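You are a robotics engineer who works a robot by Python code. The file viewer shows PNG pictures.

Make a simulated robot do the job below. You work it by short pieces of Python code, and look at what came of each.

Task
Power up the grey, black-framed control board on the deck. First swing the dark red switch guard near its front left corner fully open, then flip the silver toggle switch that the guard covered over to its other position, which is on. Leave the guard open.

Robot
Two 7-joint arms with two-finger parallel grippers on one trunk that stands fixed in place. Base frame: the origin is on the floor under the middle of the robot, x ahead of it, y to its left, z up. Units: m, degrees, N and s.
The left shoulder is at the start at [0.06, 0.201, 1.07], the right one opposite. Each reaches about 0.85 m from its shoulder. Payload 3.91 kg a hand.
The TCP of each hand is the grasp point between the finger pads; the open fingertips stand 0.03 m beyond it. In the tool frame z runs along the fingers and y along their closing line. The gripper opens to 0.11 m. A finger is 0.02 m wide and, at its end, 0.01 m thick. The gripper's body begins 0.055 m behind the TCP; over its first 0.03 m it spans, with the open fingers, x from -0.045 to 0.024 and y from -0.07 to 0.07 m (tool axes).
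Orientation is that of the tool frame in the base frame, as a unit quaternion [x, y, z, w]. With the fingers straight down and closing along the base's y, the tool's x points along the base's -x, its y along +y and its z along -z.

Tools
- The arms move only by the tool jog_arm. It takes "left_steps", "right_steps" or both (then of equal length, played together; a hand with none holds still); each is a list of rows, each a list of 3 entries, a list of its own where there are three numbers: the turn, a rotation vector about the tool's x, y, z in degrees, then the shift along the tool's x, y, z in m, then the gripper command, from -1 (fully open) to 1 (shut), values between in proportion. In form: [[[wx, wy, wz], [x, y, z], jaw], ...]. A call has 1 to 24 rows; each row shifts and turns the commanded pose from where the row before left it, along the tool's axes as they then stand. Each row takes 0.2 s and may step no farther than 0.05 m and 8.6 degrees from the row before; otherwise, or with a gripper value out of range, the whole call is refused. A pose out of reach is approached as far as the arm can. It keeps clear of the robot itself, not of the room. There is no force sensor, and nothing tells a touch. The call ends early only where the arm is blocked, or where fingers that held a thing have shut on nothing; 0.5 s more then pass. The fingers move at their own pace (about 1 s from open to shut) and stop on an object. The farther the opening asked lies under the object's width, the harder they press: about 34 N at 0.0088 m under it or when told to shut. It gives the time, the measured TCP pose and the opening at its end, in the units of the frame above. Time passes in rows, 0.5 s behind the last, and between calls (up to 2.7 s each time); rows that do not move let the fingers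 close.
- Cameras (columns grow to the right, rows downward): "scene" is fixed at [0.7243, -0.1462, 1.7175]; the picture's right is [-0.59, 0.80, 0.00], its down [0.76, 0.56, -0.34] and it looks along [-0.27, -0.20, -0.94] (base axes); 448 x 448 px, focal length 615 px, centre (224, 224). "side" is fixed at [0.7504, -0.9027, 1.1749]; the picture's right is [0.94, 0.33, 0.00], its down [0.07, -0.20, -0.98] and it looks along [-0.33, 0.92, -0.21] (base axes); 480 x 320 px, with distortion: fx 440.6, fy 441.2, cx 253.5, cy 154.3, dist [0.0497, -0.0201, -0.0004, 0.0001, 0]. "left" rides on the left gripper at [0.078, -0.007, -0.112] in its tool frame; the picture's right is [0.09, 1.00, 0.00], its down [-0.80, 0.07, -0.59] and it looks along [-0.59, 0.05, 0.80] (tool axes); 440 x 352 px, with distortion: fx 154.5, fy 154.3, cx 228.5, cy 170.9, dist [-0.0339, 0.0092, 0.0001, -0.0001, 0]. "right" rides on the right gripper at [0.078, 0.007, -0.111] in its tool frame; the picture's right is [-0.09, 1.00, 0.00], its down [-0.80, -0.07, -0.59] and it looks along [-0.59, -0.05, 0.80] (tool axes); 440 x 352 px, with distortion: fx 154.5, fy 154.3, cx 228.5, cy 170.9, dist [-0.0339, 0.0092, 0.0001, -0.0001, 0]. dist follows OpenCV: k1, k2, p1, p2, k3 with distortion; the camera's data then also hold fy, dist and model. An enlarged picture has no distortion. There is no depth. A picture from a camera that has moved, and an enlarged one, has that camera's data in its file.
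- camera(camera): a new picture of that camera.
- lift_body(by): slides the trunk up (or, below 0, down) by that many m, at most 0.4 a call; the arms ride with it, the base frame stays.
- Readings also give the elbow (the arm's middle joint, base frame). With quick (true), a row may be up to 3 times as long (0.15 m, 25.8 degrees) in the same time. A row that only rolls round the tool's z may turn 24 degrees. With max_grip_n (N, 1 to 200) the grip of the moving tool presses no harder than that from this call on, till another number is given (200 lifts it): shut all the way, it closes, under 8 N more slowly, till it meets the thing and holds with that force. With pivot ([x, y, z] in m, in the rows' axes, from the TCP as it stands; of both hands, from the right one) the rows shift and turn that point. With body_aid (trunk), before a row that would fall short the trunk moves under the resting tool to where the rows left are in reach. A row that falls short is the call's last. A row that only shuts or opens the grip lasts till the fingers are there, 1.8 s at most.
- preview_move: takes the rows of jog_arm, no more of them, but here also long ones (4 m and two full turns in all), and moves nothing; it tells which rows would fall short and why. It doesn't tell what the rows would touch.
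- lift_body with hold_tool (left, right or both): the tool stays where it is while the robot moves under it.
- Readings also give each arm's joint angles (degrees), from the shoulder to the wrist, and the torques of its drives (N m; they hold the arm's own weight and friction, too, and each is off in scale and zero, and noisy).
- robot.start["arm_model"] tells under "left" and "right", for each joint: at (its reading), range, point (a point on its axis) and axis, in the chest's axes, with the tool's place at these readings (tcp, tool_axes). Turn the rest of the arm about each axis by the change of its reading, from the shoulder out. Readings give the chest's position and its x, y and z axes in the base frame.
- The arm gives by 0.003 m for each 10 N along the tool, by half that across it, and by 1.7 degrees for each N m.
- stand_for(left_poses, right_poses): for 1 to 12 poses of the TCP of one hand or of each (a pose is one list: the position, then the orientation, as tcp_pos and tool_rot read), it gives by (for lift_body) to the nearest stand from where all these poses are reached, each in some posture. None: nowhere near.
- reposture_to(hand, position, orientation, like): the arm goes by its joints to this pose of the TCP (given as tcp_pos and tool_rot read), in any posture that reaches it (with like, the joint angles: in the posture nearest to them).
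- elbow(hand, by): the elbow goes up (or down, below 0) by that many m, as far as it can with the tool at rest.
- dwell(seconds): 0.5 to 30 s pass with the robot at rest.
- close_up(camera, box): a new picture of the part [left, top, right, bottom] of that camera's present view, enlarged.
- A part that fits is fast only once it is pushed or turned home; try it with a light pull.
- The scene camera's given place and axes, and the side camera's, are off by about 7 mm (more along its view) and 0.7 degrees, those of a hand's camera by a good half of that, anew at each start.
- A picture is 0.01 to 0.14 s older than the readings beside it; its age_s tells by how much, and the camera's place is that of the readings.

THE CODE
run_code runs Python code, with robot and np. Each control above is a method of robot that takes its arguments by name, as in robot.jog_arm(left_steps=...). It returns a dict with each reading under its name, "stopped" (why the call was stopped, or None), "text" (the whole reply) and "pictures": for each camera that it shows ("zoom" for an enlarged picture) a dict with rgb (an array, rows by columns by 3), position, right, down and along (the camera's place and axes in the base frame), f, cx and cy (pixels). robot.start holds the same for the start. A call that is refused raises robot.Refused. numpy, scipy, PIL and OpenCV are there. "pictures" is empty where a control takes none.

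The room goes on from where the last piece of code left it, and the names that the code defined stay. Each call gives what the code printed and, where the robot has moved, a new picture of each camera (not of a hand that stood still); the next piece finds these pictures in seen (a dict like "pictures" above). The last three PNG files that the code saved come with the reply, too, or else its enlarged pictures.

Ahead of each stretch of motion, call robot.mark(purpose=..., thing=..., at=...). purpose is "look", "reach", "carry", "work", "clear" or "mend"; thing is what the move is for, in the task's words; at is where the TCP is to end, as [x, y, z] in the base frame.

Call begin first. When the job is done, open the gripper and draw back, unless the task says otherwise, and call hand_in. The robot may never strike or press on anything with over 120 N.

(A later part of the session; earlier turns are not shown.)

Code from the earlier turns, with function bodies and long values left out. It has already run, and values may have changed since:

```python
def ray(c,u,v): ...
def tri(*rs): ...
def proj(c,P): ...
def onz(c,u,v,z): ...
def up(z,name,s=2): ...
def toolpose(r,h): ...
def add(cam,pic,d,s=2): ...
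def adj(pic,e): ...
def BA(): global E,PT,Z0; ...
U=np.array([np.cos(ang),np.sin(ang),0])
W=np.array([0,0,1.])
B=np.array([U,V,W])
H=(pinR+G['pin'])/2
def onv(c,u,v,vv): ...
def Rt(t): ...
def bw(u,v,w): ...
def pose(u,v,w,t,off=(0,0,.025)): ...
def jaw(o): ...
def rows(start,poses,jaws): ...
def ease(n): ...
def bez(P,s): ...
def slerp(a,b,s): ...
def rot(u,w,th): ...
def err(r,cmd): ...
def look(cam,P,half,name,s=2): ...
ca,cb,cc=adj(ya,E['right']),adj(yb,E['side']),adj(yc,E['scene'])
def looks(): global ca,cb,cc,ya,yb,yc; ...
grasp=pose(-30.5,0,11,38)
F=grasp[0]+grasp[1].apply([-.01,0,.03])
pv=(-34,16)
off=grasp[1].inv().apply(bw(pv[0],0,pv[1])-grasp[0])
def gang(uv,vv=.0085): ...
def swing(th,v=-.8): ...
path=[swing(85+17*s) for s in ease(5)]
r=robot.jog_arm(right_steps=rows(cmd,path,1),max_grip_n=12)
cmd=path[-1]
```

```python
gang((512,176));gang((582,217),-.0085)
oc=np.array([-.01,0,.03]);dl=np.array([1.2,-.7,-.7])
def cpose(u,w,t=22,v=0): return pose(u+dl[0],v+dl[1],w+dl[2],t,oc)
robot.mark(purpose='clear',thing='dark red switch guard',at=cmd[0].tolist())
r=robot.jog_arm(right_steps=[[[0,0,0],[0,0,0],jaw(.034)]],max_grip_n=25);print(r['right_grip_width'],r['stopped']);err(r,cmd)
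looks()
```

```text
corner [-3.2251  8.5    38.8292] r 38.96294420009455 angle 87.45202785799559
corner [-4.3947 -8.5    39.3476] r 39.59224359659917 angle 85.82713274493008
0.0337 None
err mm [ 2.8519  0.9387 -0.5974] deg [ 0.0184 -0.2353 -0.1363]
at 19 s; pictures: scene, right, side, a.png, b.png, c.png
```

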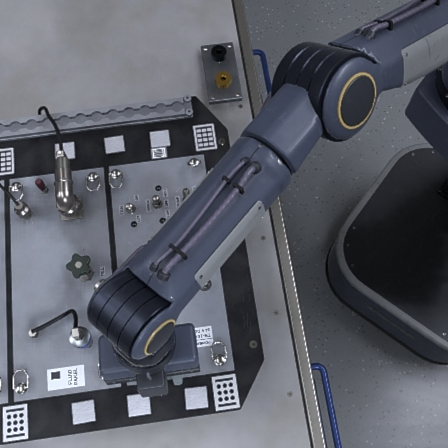

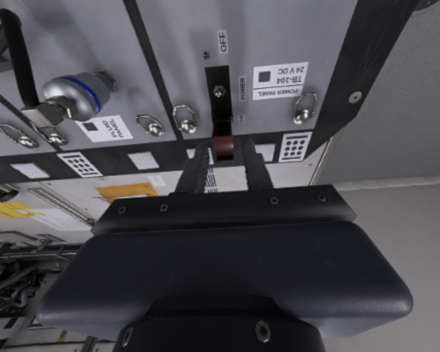

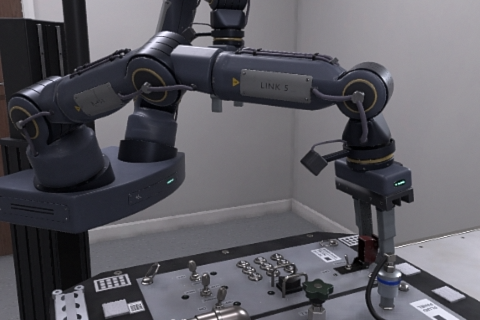

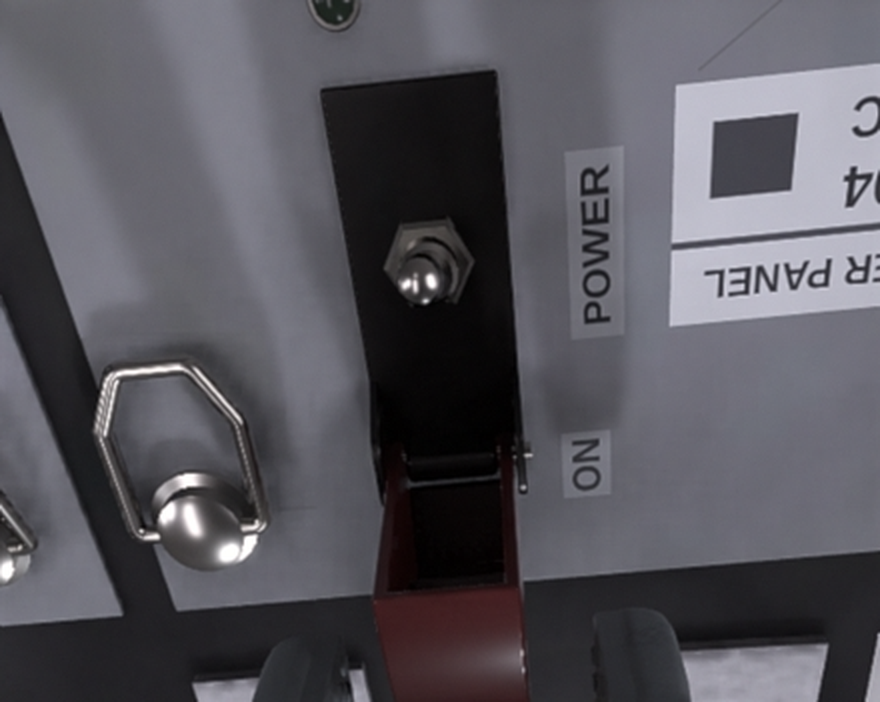

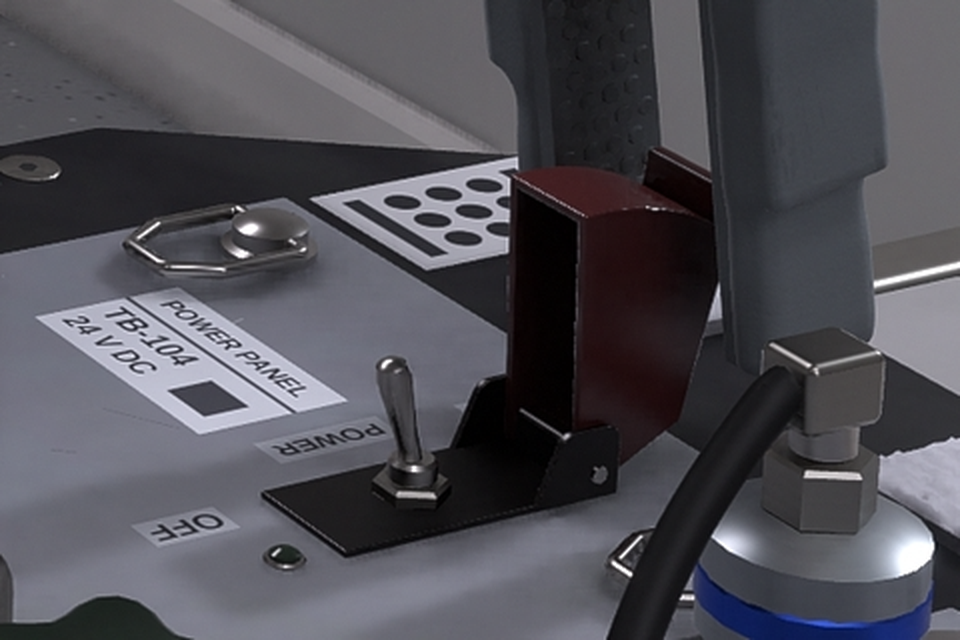

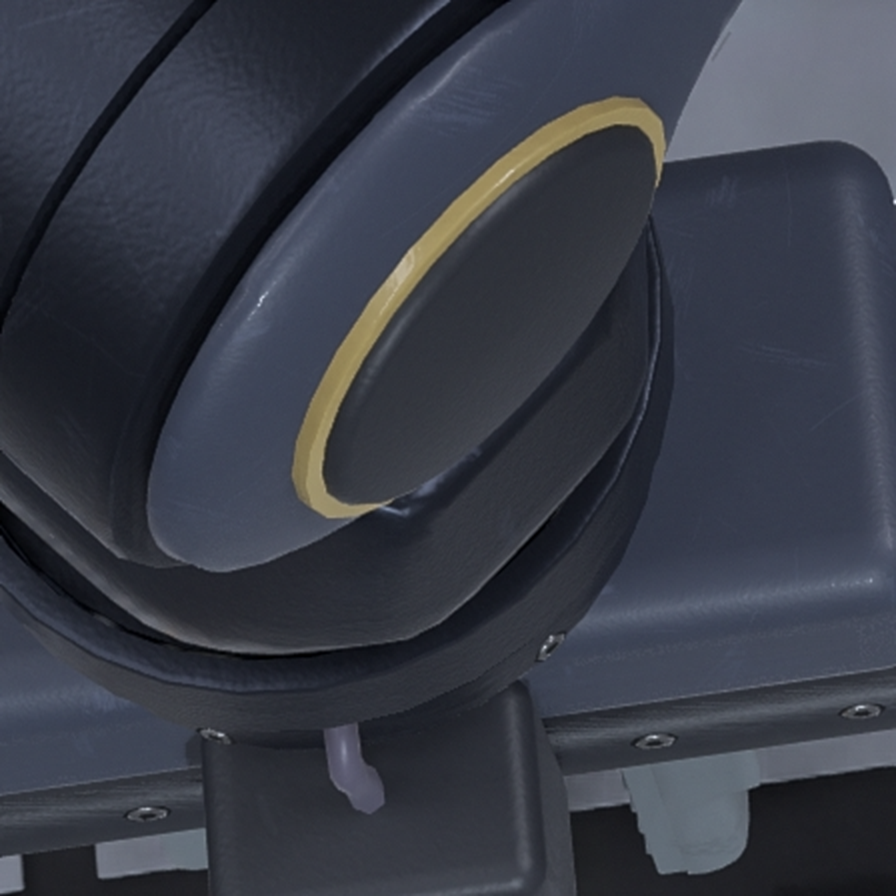

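```python
tgt=cpose(-39,14)
C0=cmd[0]+cmd[1].apply(oc);C3=tgt[0]+tgt[1].apply(oc)
path=[];js=[]
for s in ease(13):
    rr=slerp(cmd[1],tgt[1],min(1,s*1.2));C=bez([C0,bw(0,-.7,42),bw(-46,-.7,48),C3],s);path.append((C-rr.apply(oc),rr))
    x=B@(C-H)*1000;js.append(1 if x[0]<-14 else jaw(.034));print(x,js[-1])
robot.mark(purpose='reach',thing='silver toggle switch',at=tgt[0].tolist())
r=robot.jog_arm(right_steps=rows(cmd,path,js));print(r['text']);cmd=path[-1];err(r,cmd)
looks()
```

```text
[33.0209 -0.795  21.6427] 0.3818181818181817
[28.0177 -0.7821 24.4751] 0.3818181818181817
[20.2264 -0.7647 28.3548] 0.3818181818181817
[10.2647 -0.7464 32.4357] 0.3818181818181817
[-0.964  -0.7301 35.8375] 0.3818181818181817
[-12.3042  -0.7173  37.7649] 0.3818181818181817
[-22.5214  -0.7087  37.6452] 1
[-30.5619  -0.7036  35.2644] 1
[-35.8189  -0.7012  30.8694] 1
[-38.3157  -0.7002  25.2038] 1
[-38.7243  -0.7     19.4443] 1
[-38.1685  -0.7     15.0187] 1
[-37.8  -0.7  13.3] 1
t: 21.7
left_tcp_pos: [0.3762, -0.0205, 1.0967]
left_tool_rot: [0.0, 1.0, 0.0, -0.001]
left_grip_width: 0.11
left_joint angles: [-45.3, 27.5, -4.0, 92.7, -13.6, 73.8, 47.0]
left_joint torques: [-3.87, -8.84, -0.25, -5.7, 0.12, 0.08, -0.05]
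left_elbow: [0.1707, 0.1995, 1.3902]
right_tcp_pos: [0.6577, -0.3306, 0.9206]
right_tool_rot: [-0.377, 0.906, 0.073, 0.176]
right_grip_width: 0.0
right_joint angles: [24.0, 53.9, 17.5, 56.0, -16.7, 56.1, -55.8]
right_joint torques: [-6.49, -19.74, 2.93, -6.03, 0.33, -0.3, 0.12]
right_elbow: [0.3072, -0.3722, 1.2215]
right joints allow a turn about the tool's z of: [250.0, -130.0]
trunk travel left (down, up): [-0.514, 0.076]
chest position: [0.0025, -0.0006, 1.0687]
chest axes: [[1.0, 0.0, -0.0022], [0.0, 1.0, 0.001], [0.0022, -0.001, 1.0]]
err mm [ 0.272   0.2213 -0.7399] deg [-0.0588  0.0234 -0.211 ]
at 22 s; pictures: scene, right, side, a.png, b.png, c.png
```

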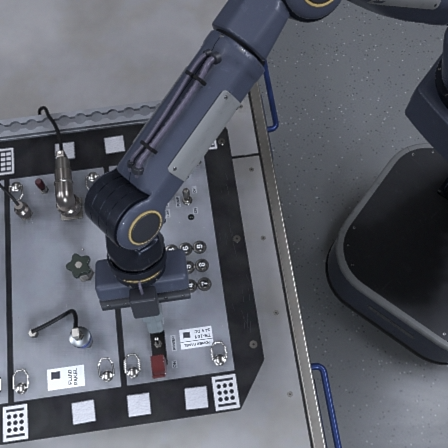

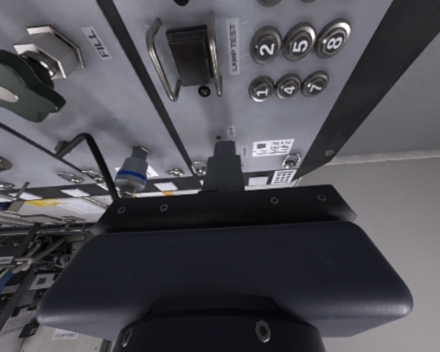

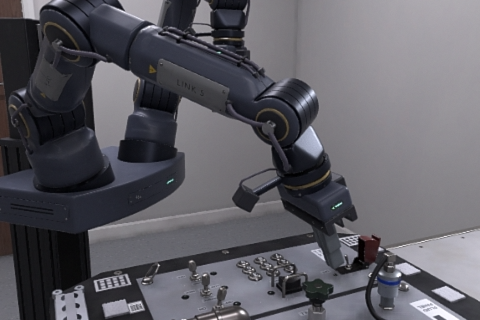

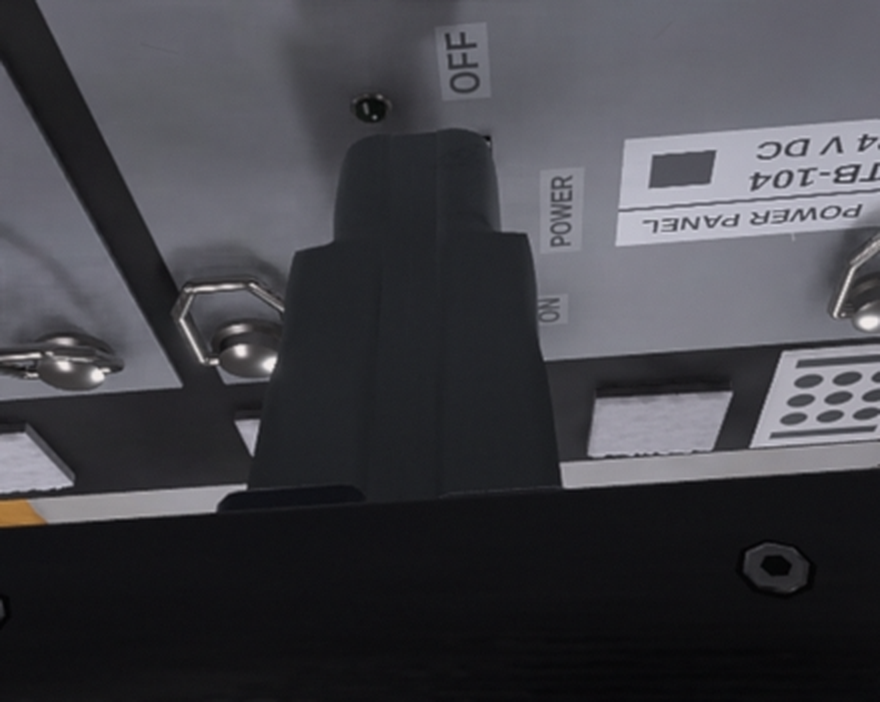

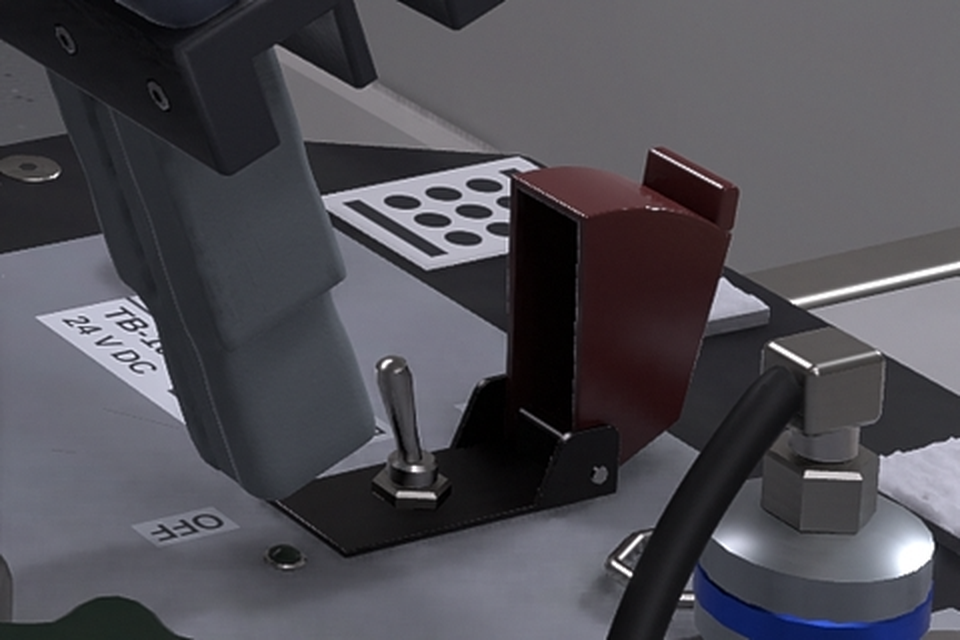

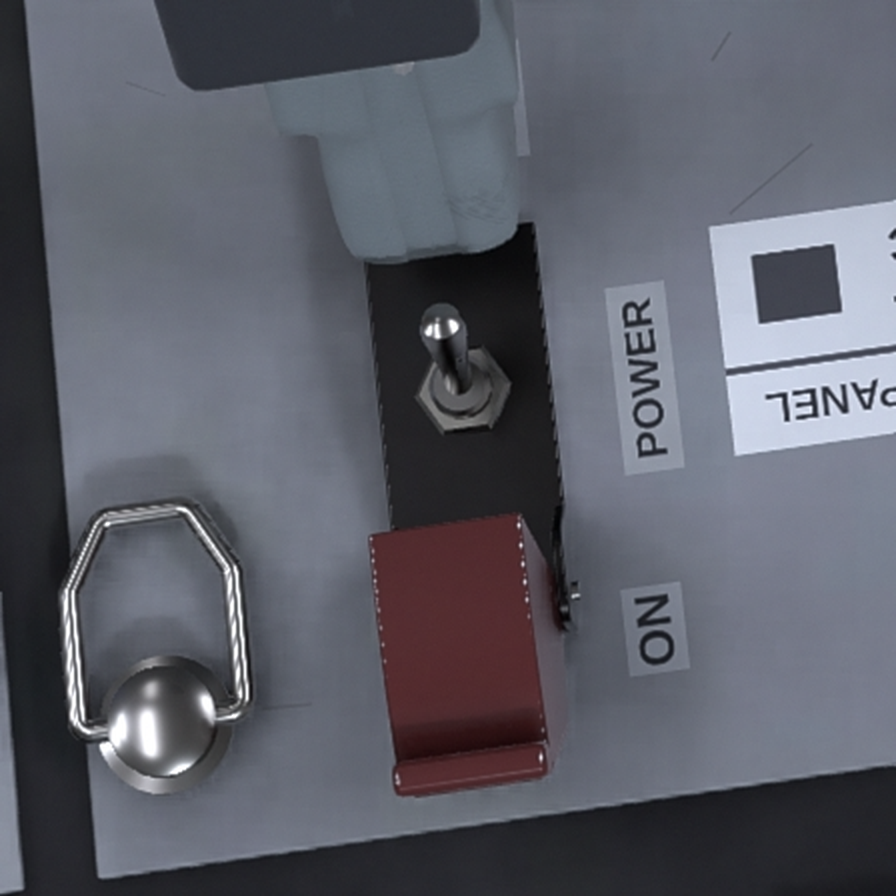

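```python
print('toggle tip',B@(tri(ray(cc,441/2,324/2),ray(cb,393/2,371/2))[0]-H)*1000)
print('nut',B@(tri(ray(cc,463/2,388/2),ray(cb,412/2,481/2))[0]-H)*1000)
print('rear corner',onv(cb,217/2,467/2,0))
fc=B@(onz(cc,433/2,258/2,H[2]+.0135)-H)*1000;print('fwd corner',fc)
du=-24.0-fc[0];print(du);assert 12<du<18
path=[cpose(-39+du*s,14+.5*s) for s in ease(6)]
robot.mark(purpose='work',thing='silver toggle switch',at=path[-1][0].tolist())
r=robot.jog_arm(right_steps=rows(cmd,path,1));print(r['text']);cmd=path[-1];err(r,cmd)
looks()
```

```text
toggle tip [-29.5254  -0.1592  17.3115]
nut [-25.0842  -0.055   -0.515 ]
rear corner [-58.8067  -0.       8.5877]
fwd corner [-37.926   -0.6354  13.5   ]
13.925996753662758
t: 23.4
left_tcp_pos: [0.3762, -0.0203, 1.0967]
left_tool_rot: [0.0, 1.0, 0.0, -0.001]
left_grip_width: 0.11
left_joint angles: [-45.3, 27.5, -4.0, 92.7, -13.6, 73.8, 47.0]
left_joint torques: [-3.68, -8.44, -0.07, -5.81, 0.09, 0.08, -0.04]
left_elbow: [0.1707, 0.1995, 1.3902]
right_tcp_pos: [0.6692, -0.3202, 0.9216]
right_tool_rot: [-0.377, 0.906, 0.074, 0.176]
right_grip_width: 0.0
right_joint angles: [22.3, 55.3, 17.1, 53.8, -16.9, 56.9, -54.9]
right_joint torques: [-6.65, -19.79, 2.94, -6.17, 0.34, -0.31, 0.12]
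right_elbow: [0.3176, -0.3669, 1.2158]
right joints allow a turn about the tool's z of: [250.0, -130.0]
trunk travel left (down, up): [-0.514, 0.076]
chest position: [0.0026, -0.0005, 1.0687]
chest axes: [[1.0, 0.0001, -0.0022], [-0.0001, 1.0, 0.001], [0.0022, -0.001, 1.0]]
err mm [ 1.8322 -0.5466 -0.2399] deg [-0.1627 -0.0196 -0.1908]
at 23 s; pictures: scene, right, side, a.png, b.png, c.png
```

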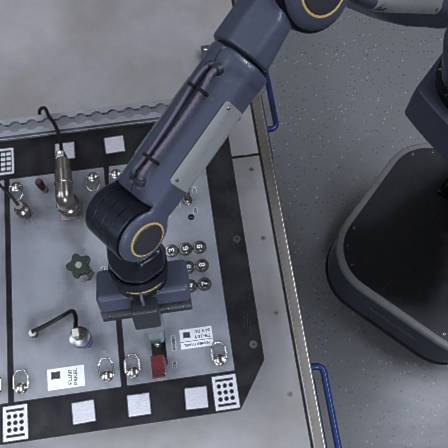

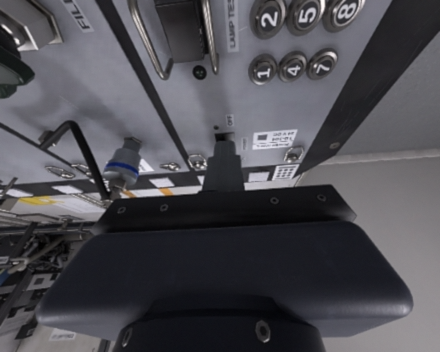

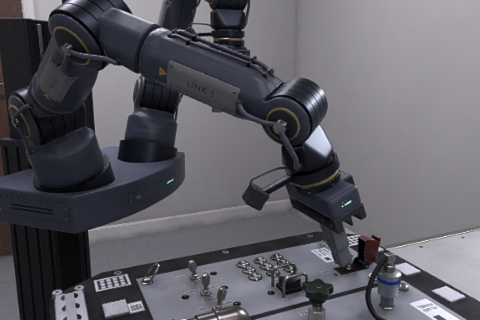

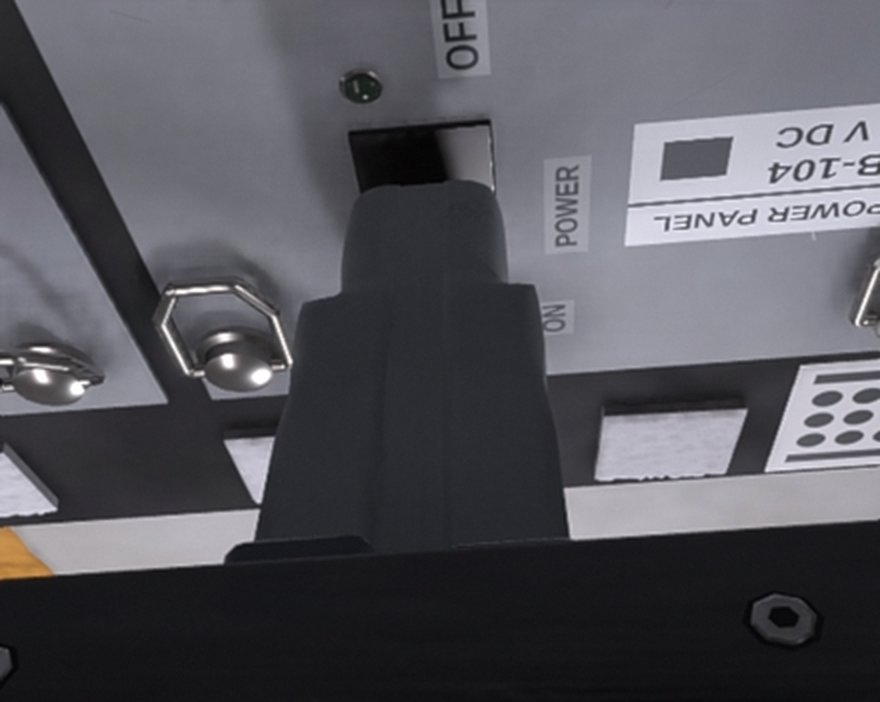

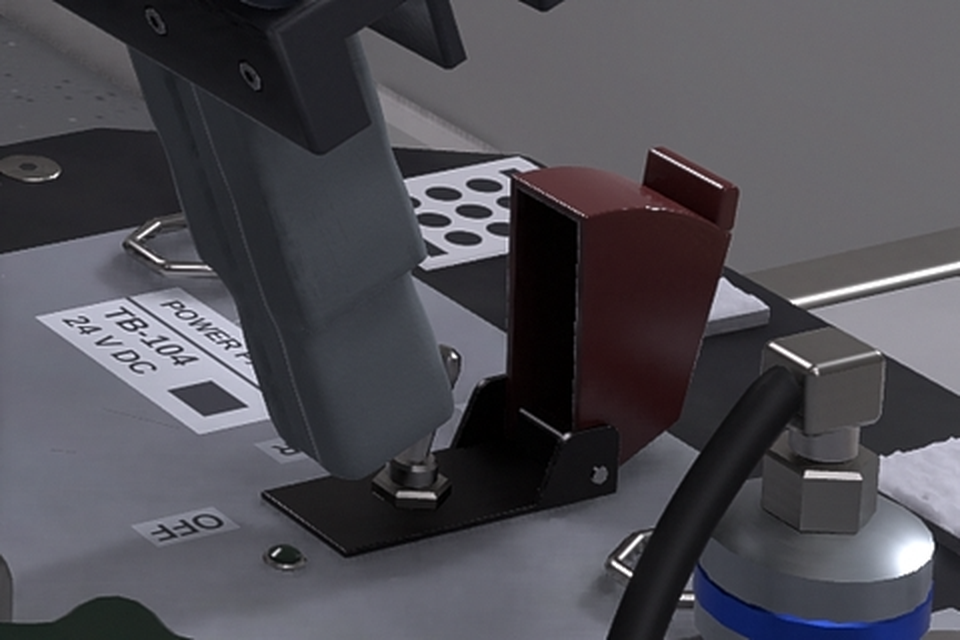

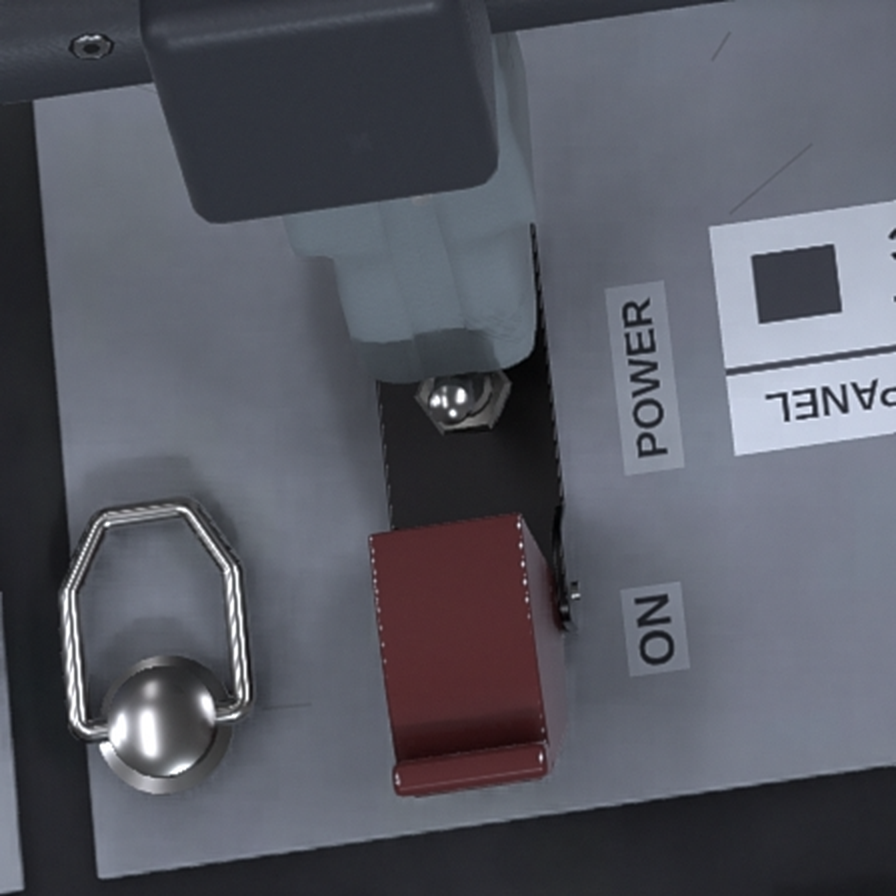

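```python
tp=B@(onz(cc,449/2,401/2,H[2]+.0173)-H)*1000;print('tip now',tp,'mirror of OFF',2*-25.08+29.53)
assert abs(tp[0]+20.63)<.8
zt=cmd[1].apply([0,0,1]);end=cmd[0]-.08*U+.12*W
ss=ease(9)
path=[(bez([cmd[0],cmd[0]-.035*U+.035*W,end],s),cmd[1]) for s in ss]
robot.mark(purpose='clear',thing='silver toggle switch',at=end.tolist())
r=robot.jog_arm(right_steps=rows(cmd,path,[1,1,1,.5,0,-.5,-1,-1,-1]),max_grip_n=200);print(r['text']);cmd=path[-1]
ya=look('scene',bw(-140,0,0),135,'a.png');yb=look('side',bw(-15,0,22),48,'b.png');yc=look('scene',bw(-15,0,20),38,'c.png')
```

```text
tip now [-20.7434  -0.1168  17.3   ] mirror of OFF -20.629999999999995
t: 25.5
left_tcp_pos: [0.3763, -0.0204, 1.0966]
left_tool_rot: [0.0, 1.0, 0.0, -0.001]
left_grip_width: 0.11
left_joint angles: [-45.3, 27.5, -4.0, 92.7, -13.6, 73.8, 46.9]
left_joint torques: [-3.58, -8.75, -0.07, -5.81, 0.11, 0.11, -0.06]
left_elbow: [0.1707, 0.1995, 1.3902]
right_tcp_pos: [0.6112, -0.3761, 1.041]
right_tool_rot: [-0.376, 0.907, 0.074, 0.178]
right_grip_width: 0.1098
right_joint angles: [27.6, 39.2, 19.5, 58.3, -13.1, 68.2, -58.6]
right_joint torques: [-4.78, -18.3, 3.02, -6.53, 0.46, -0.27, 0.04]
right_elbow: [0.2497, -0.381, 1.2818]
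right joints allow a turn about the tool's z of: [250.0, -130.0]
trunk travel left (down, up): [-0.514, 0.076]
chest position: [0.0023, -0.0006, 1.0687]
chest axes: [[1.0, 0.0, -0.002], [0.0, 1.0, 0.001], [0.002, -0.001, 1.0]]
at 25 s; pictures: scene, right, side, a.png, b.png, c.png
```

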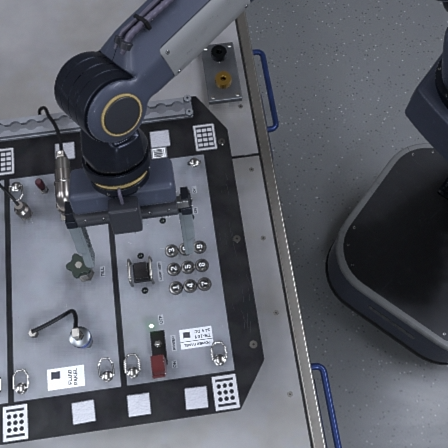

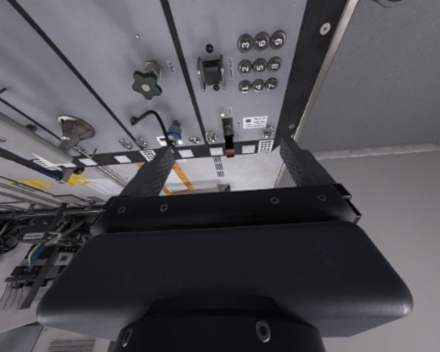

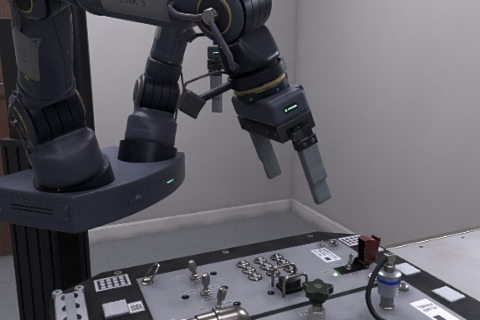

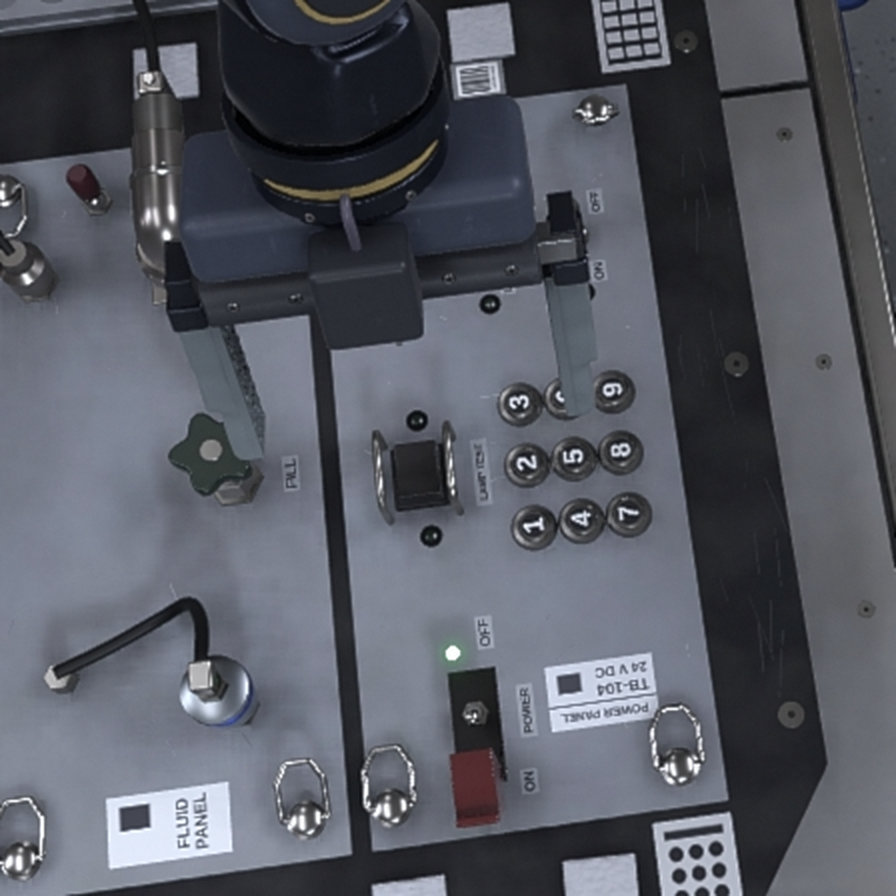

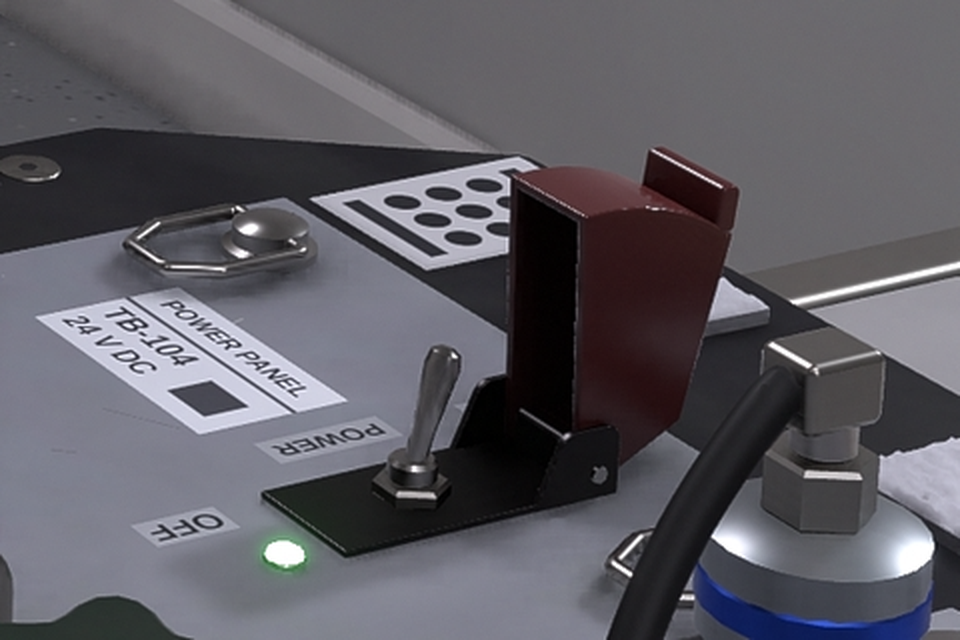

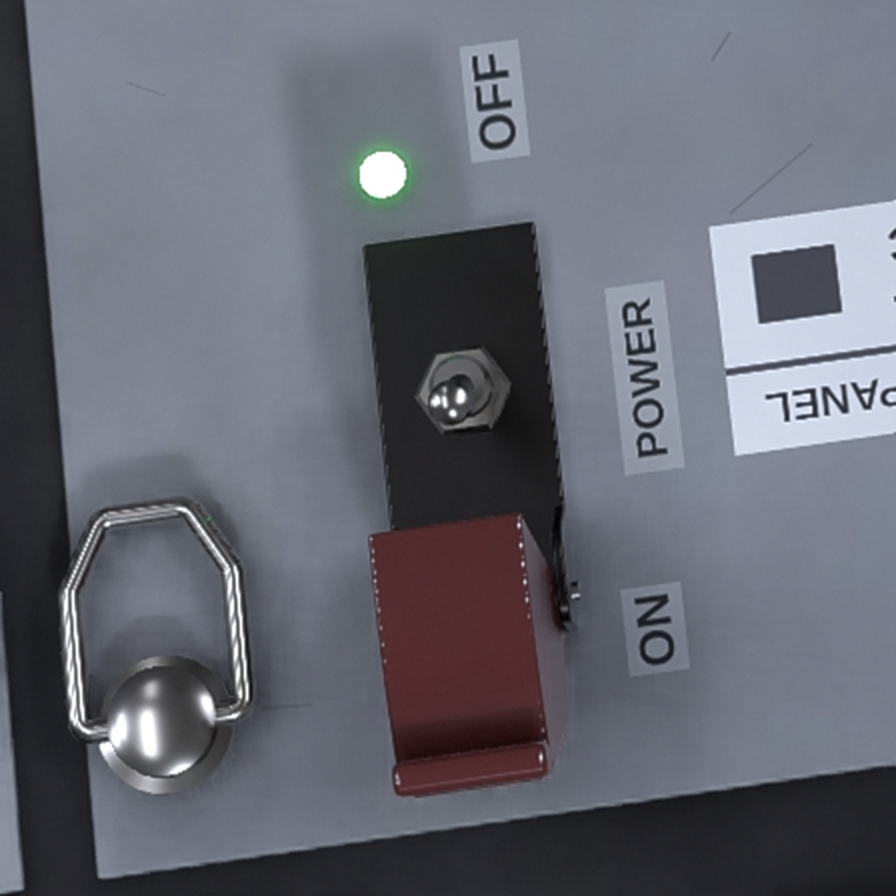

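Request:
hand_in()

```text
Handed in.
```

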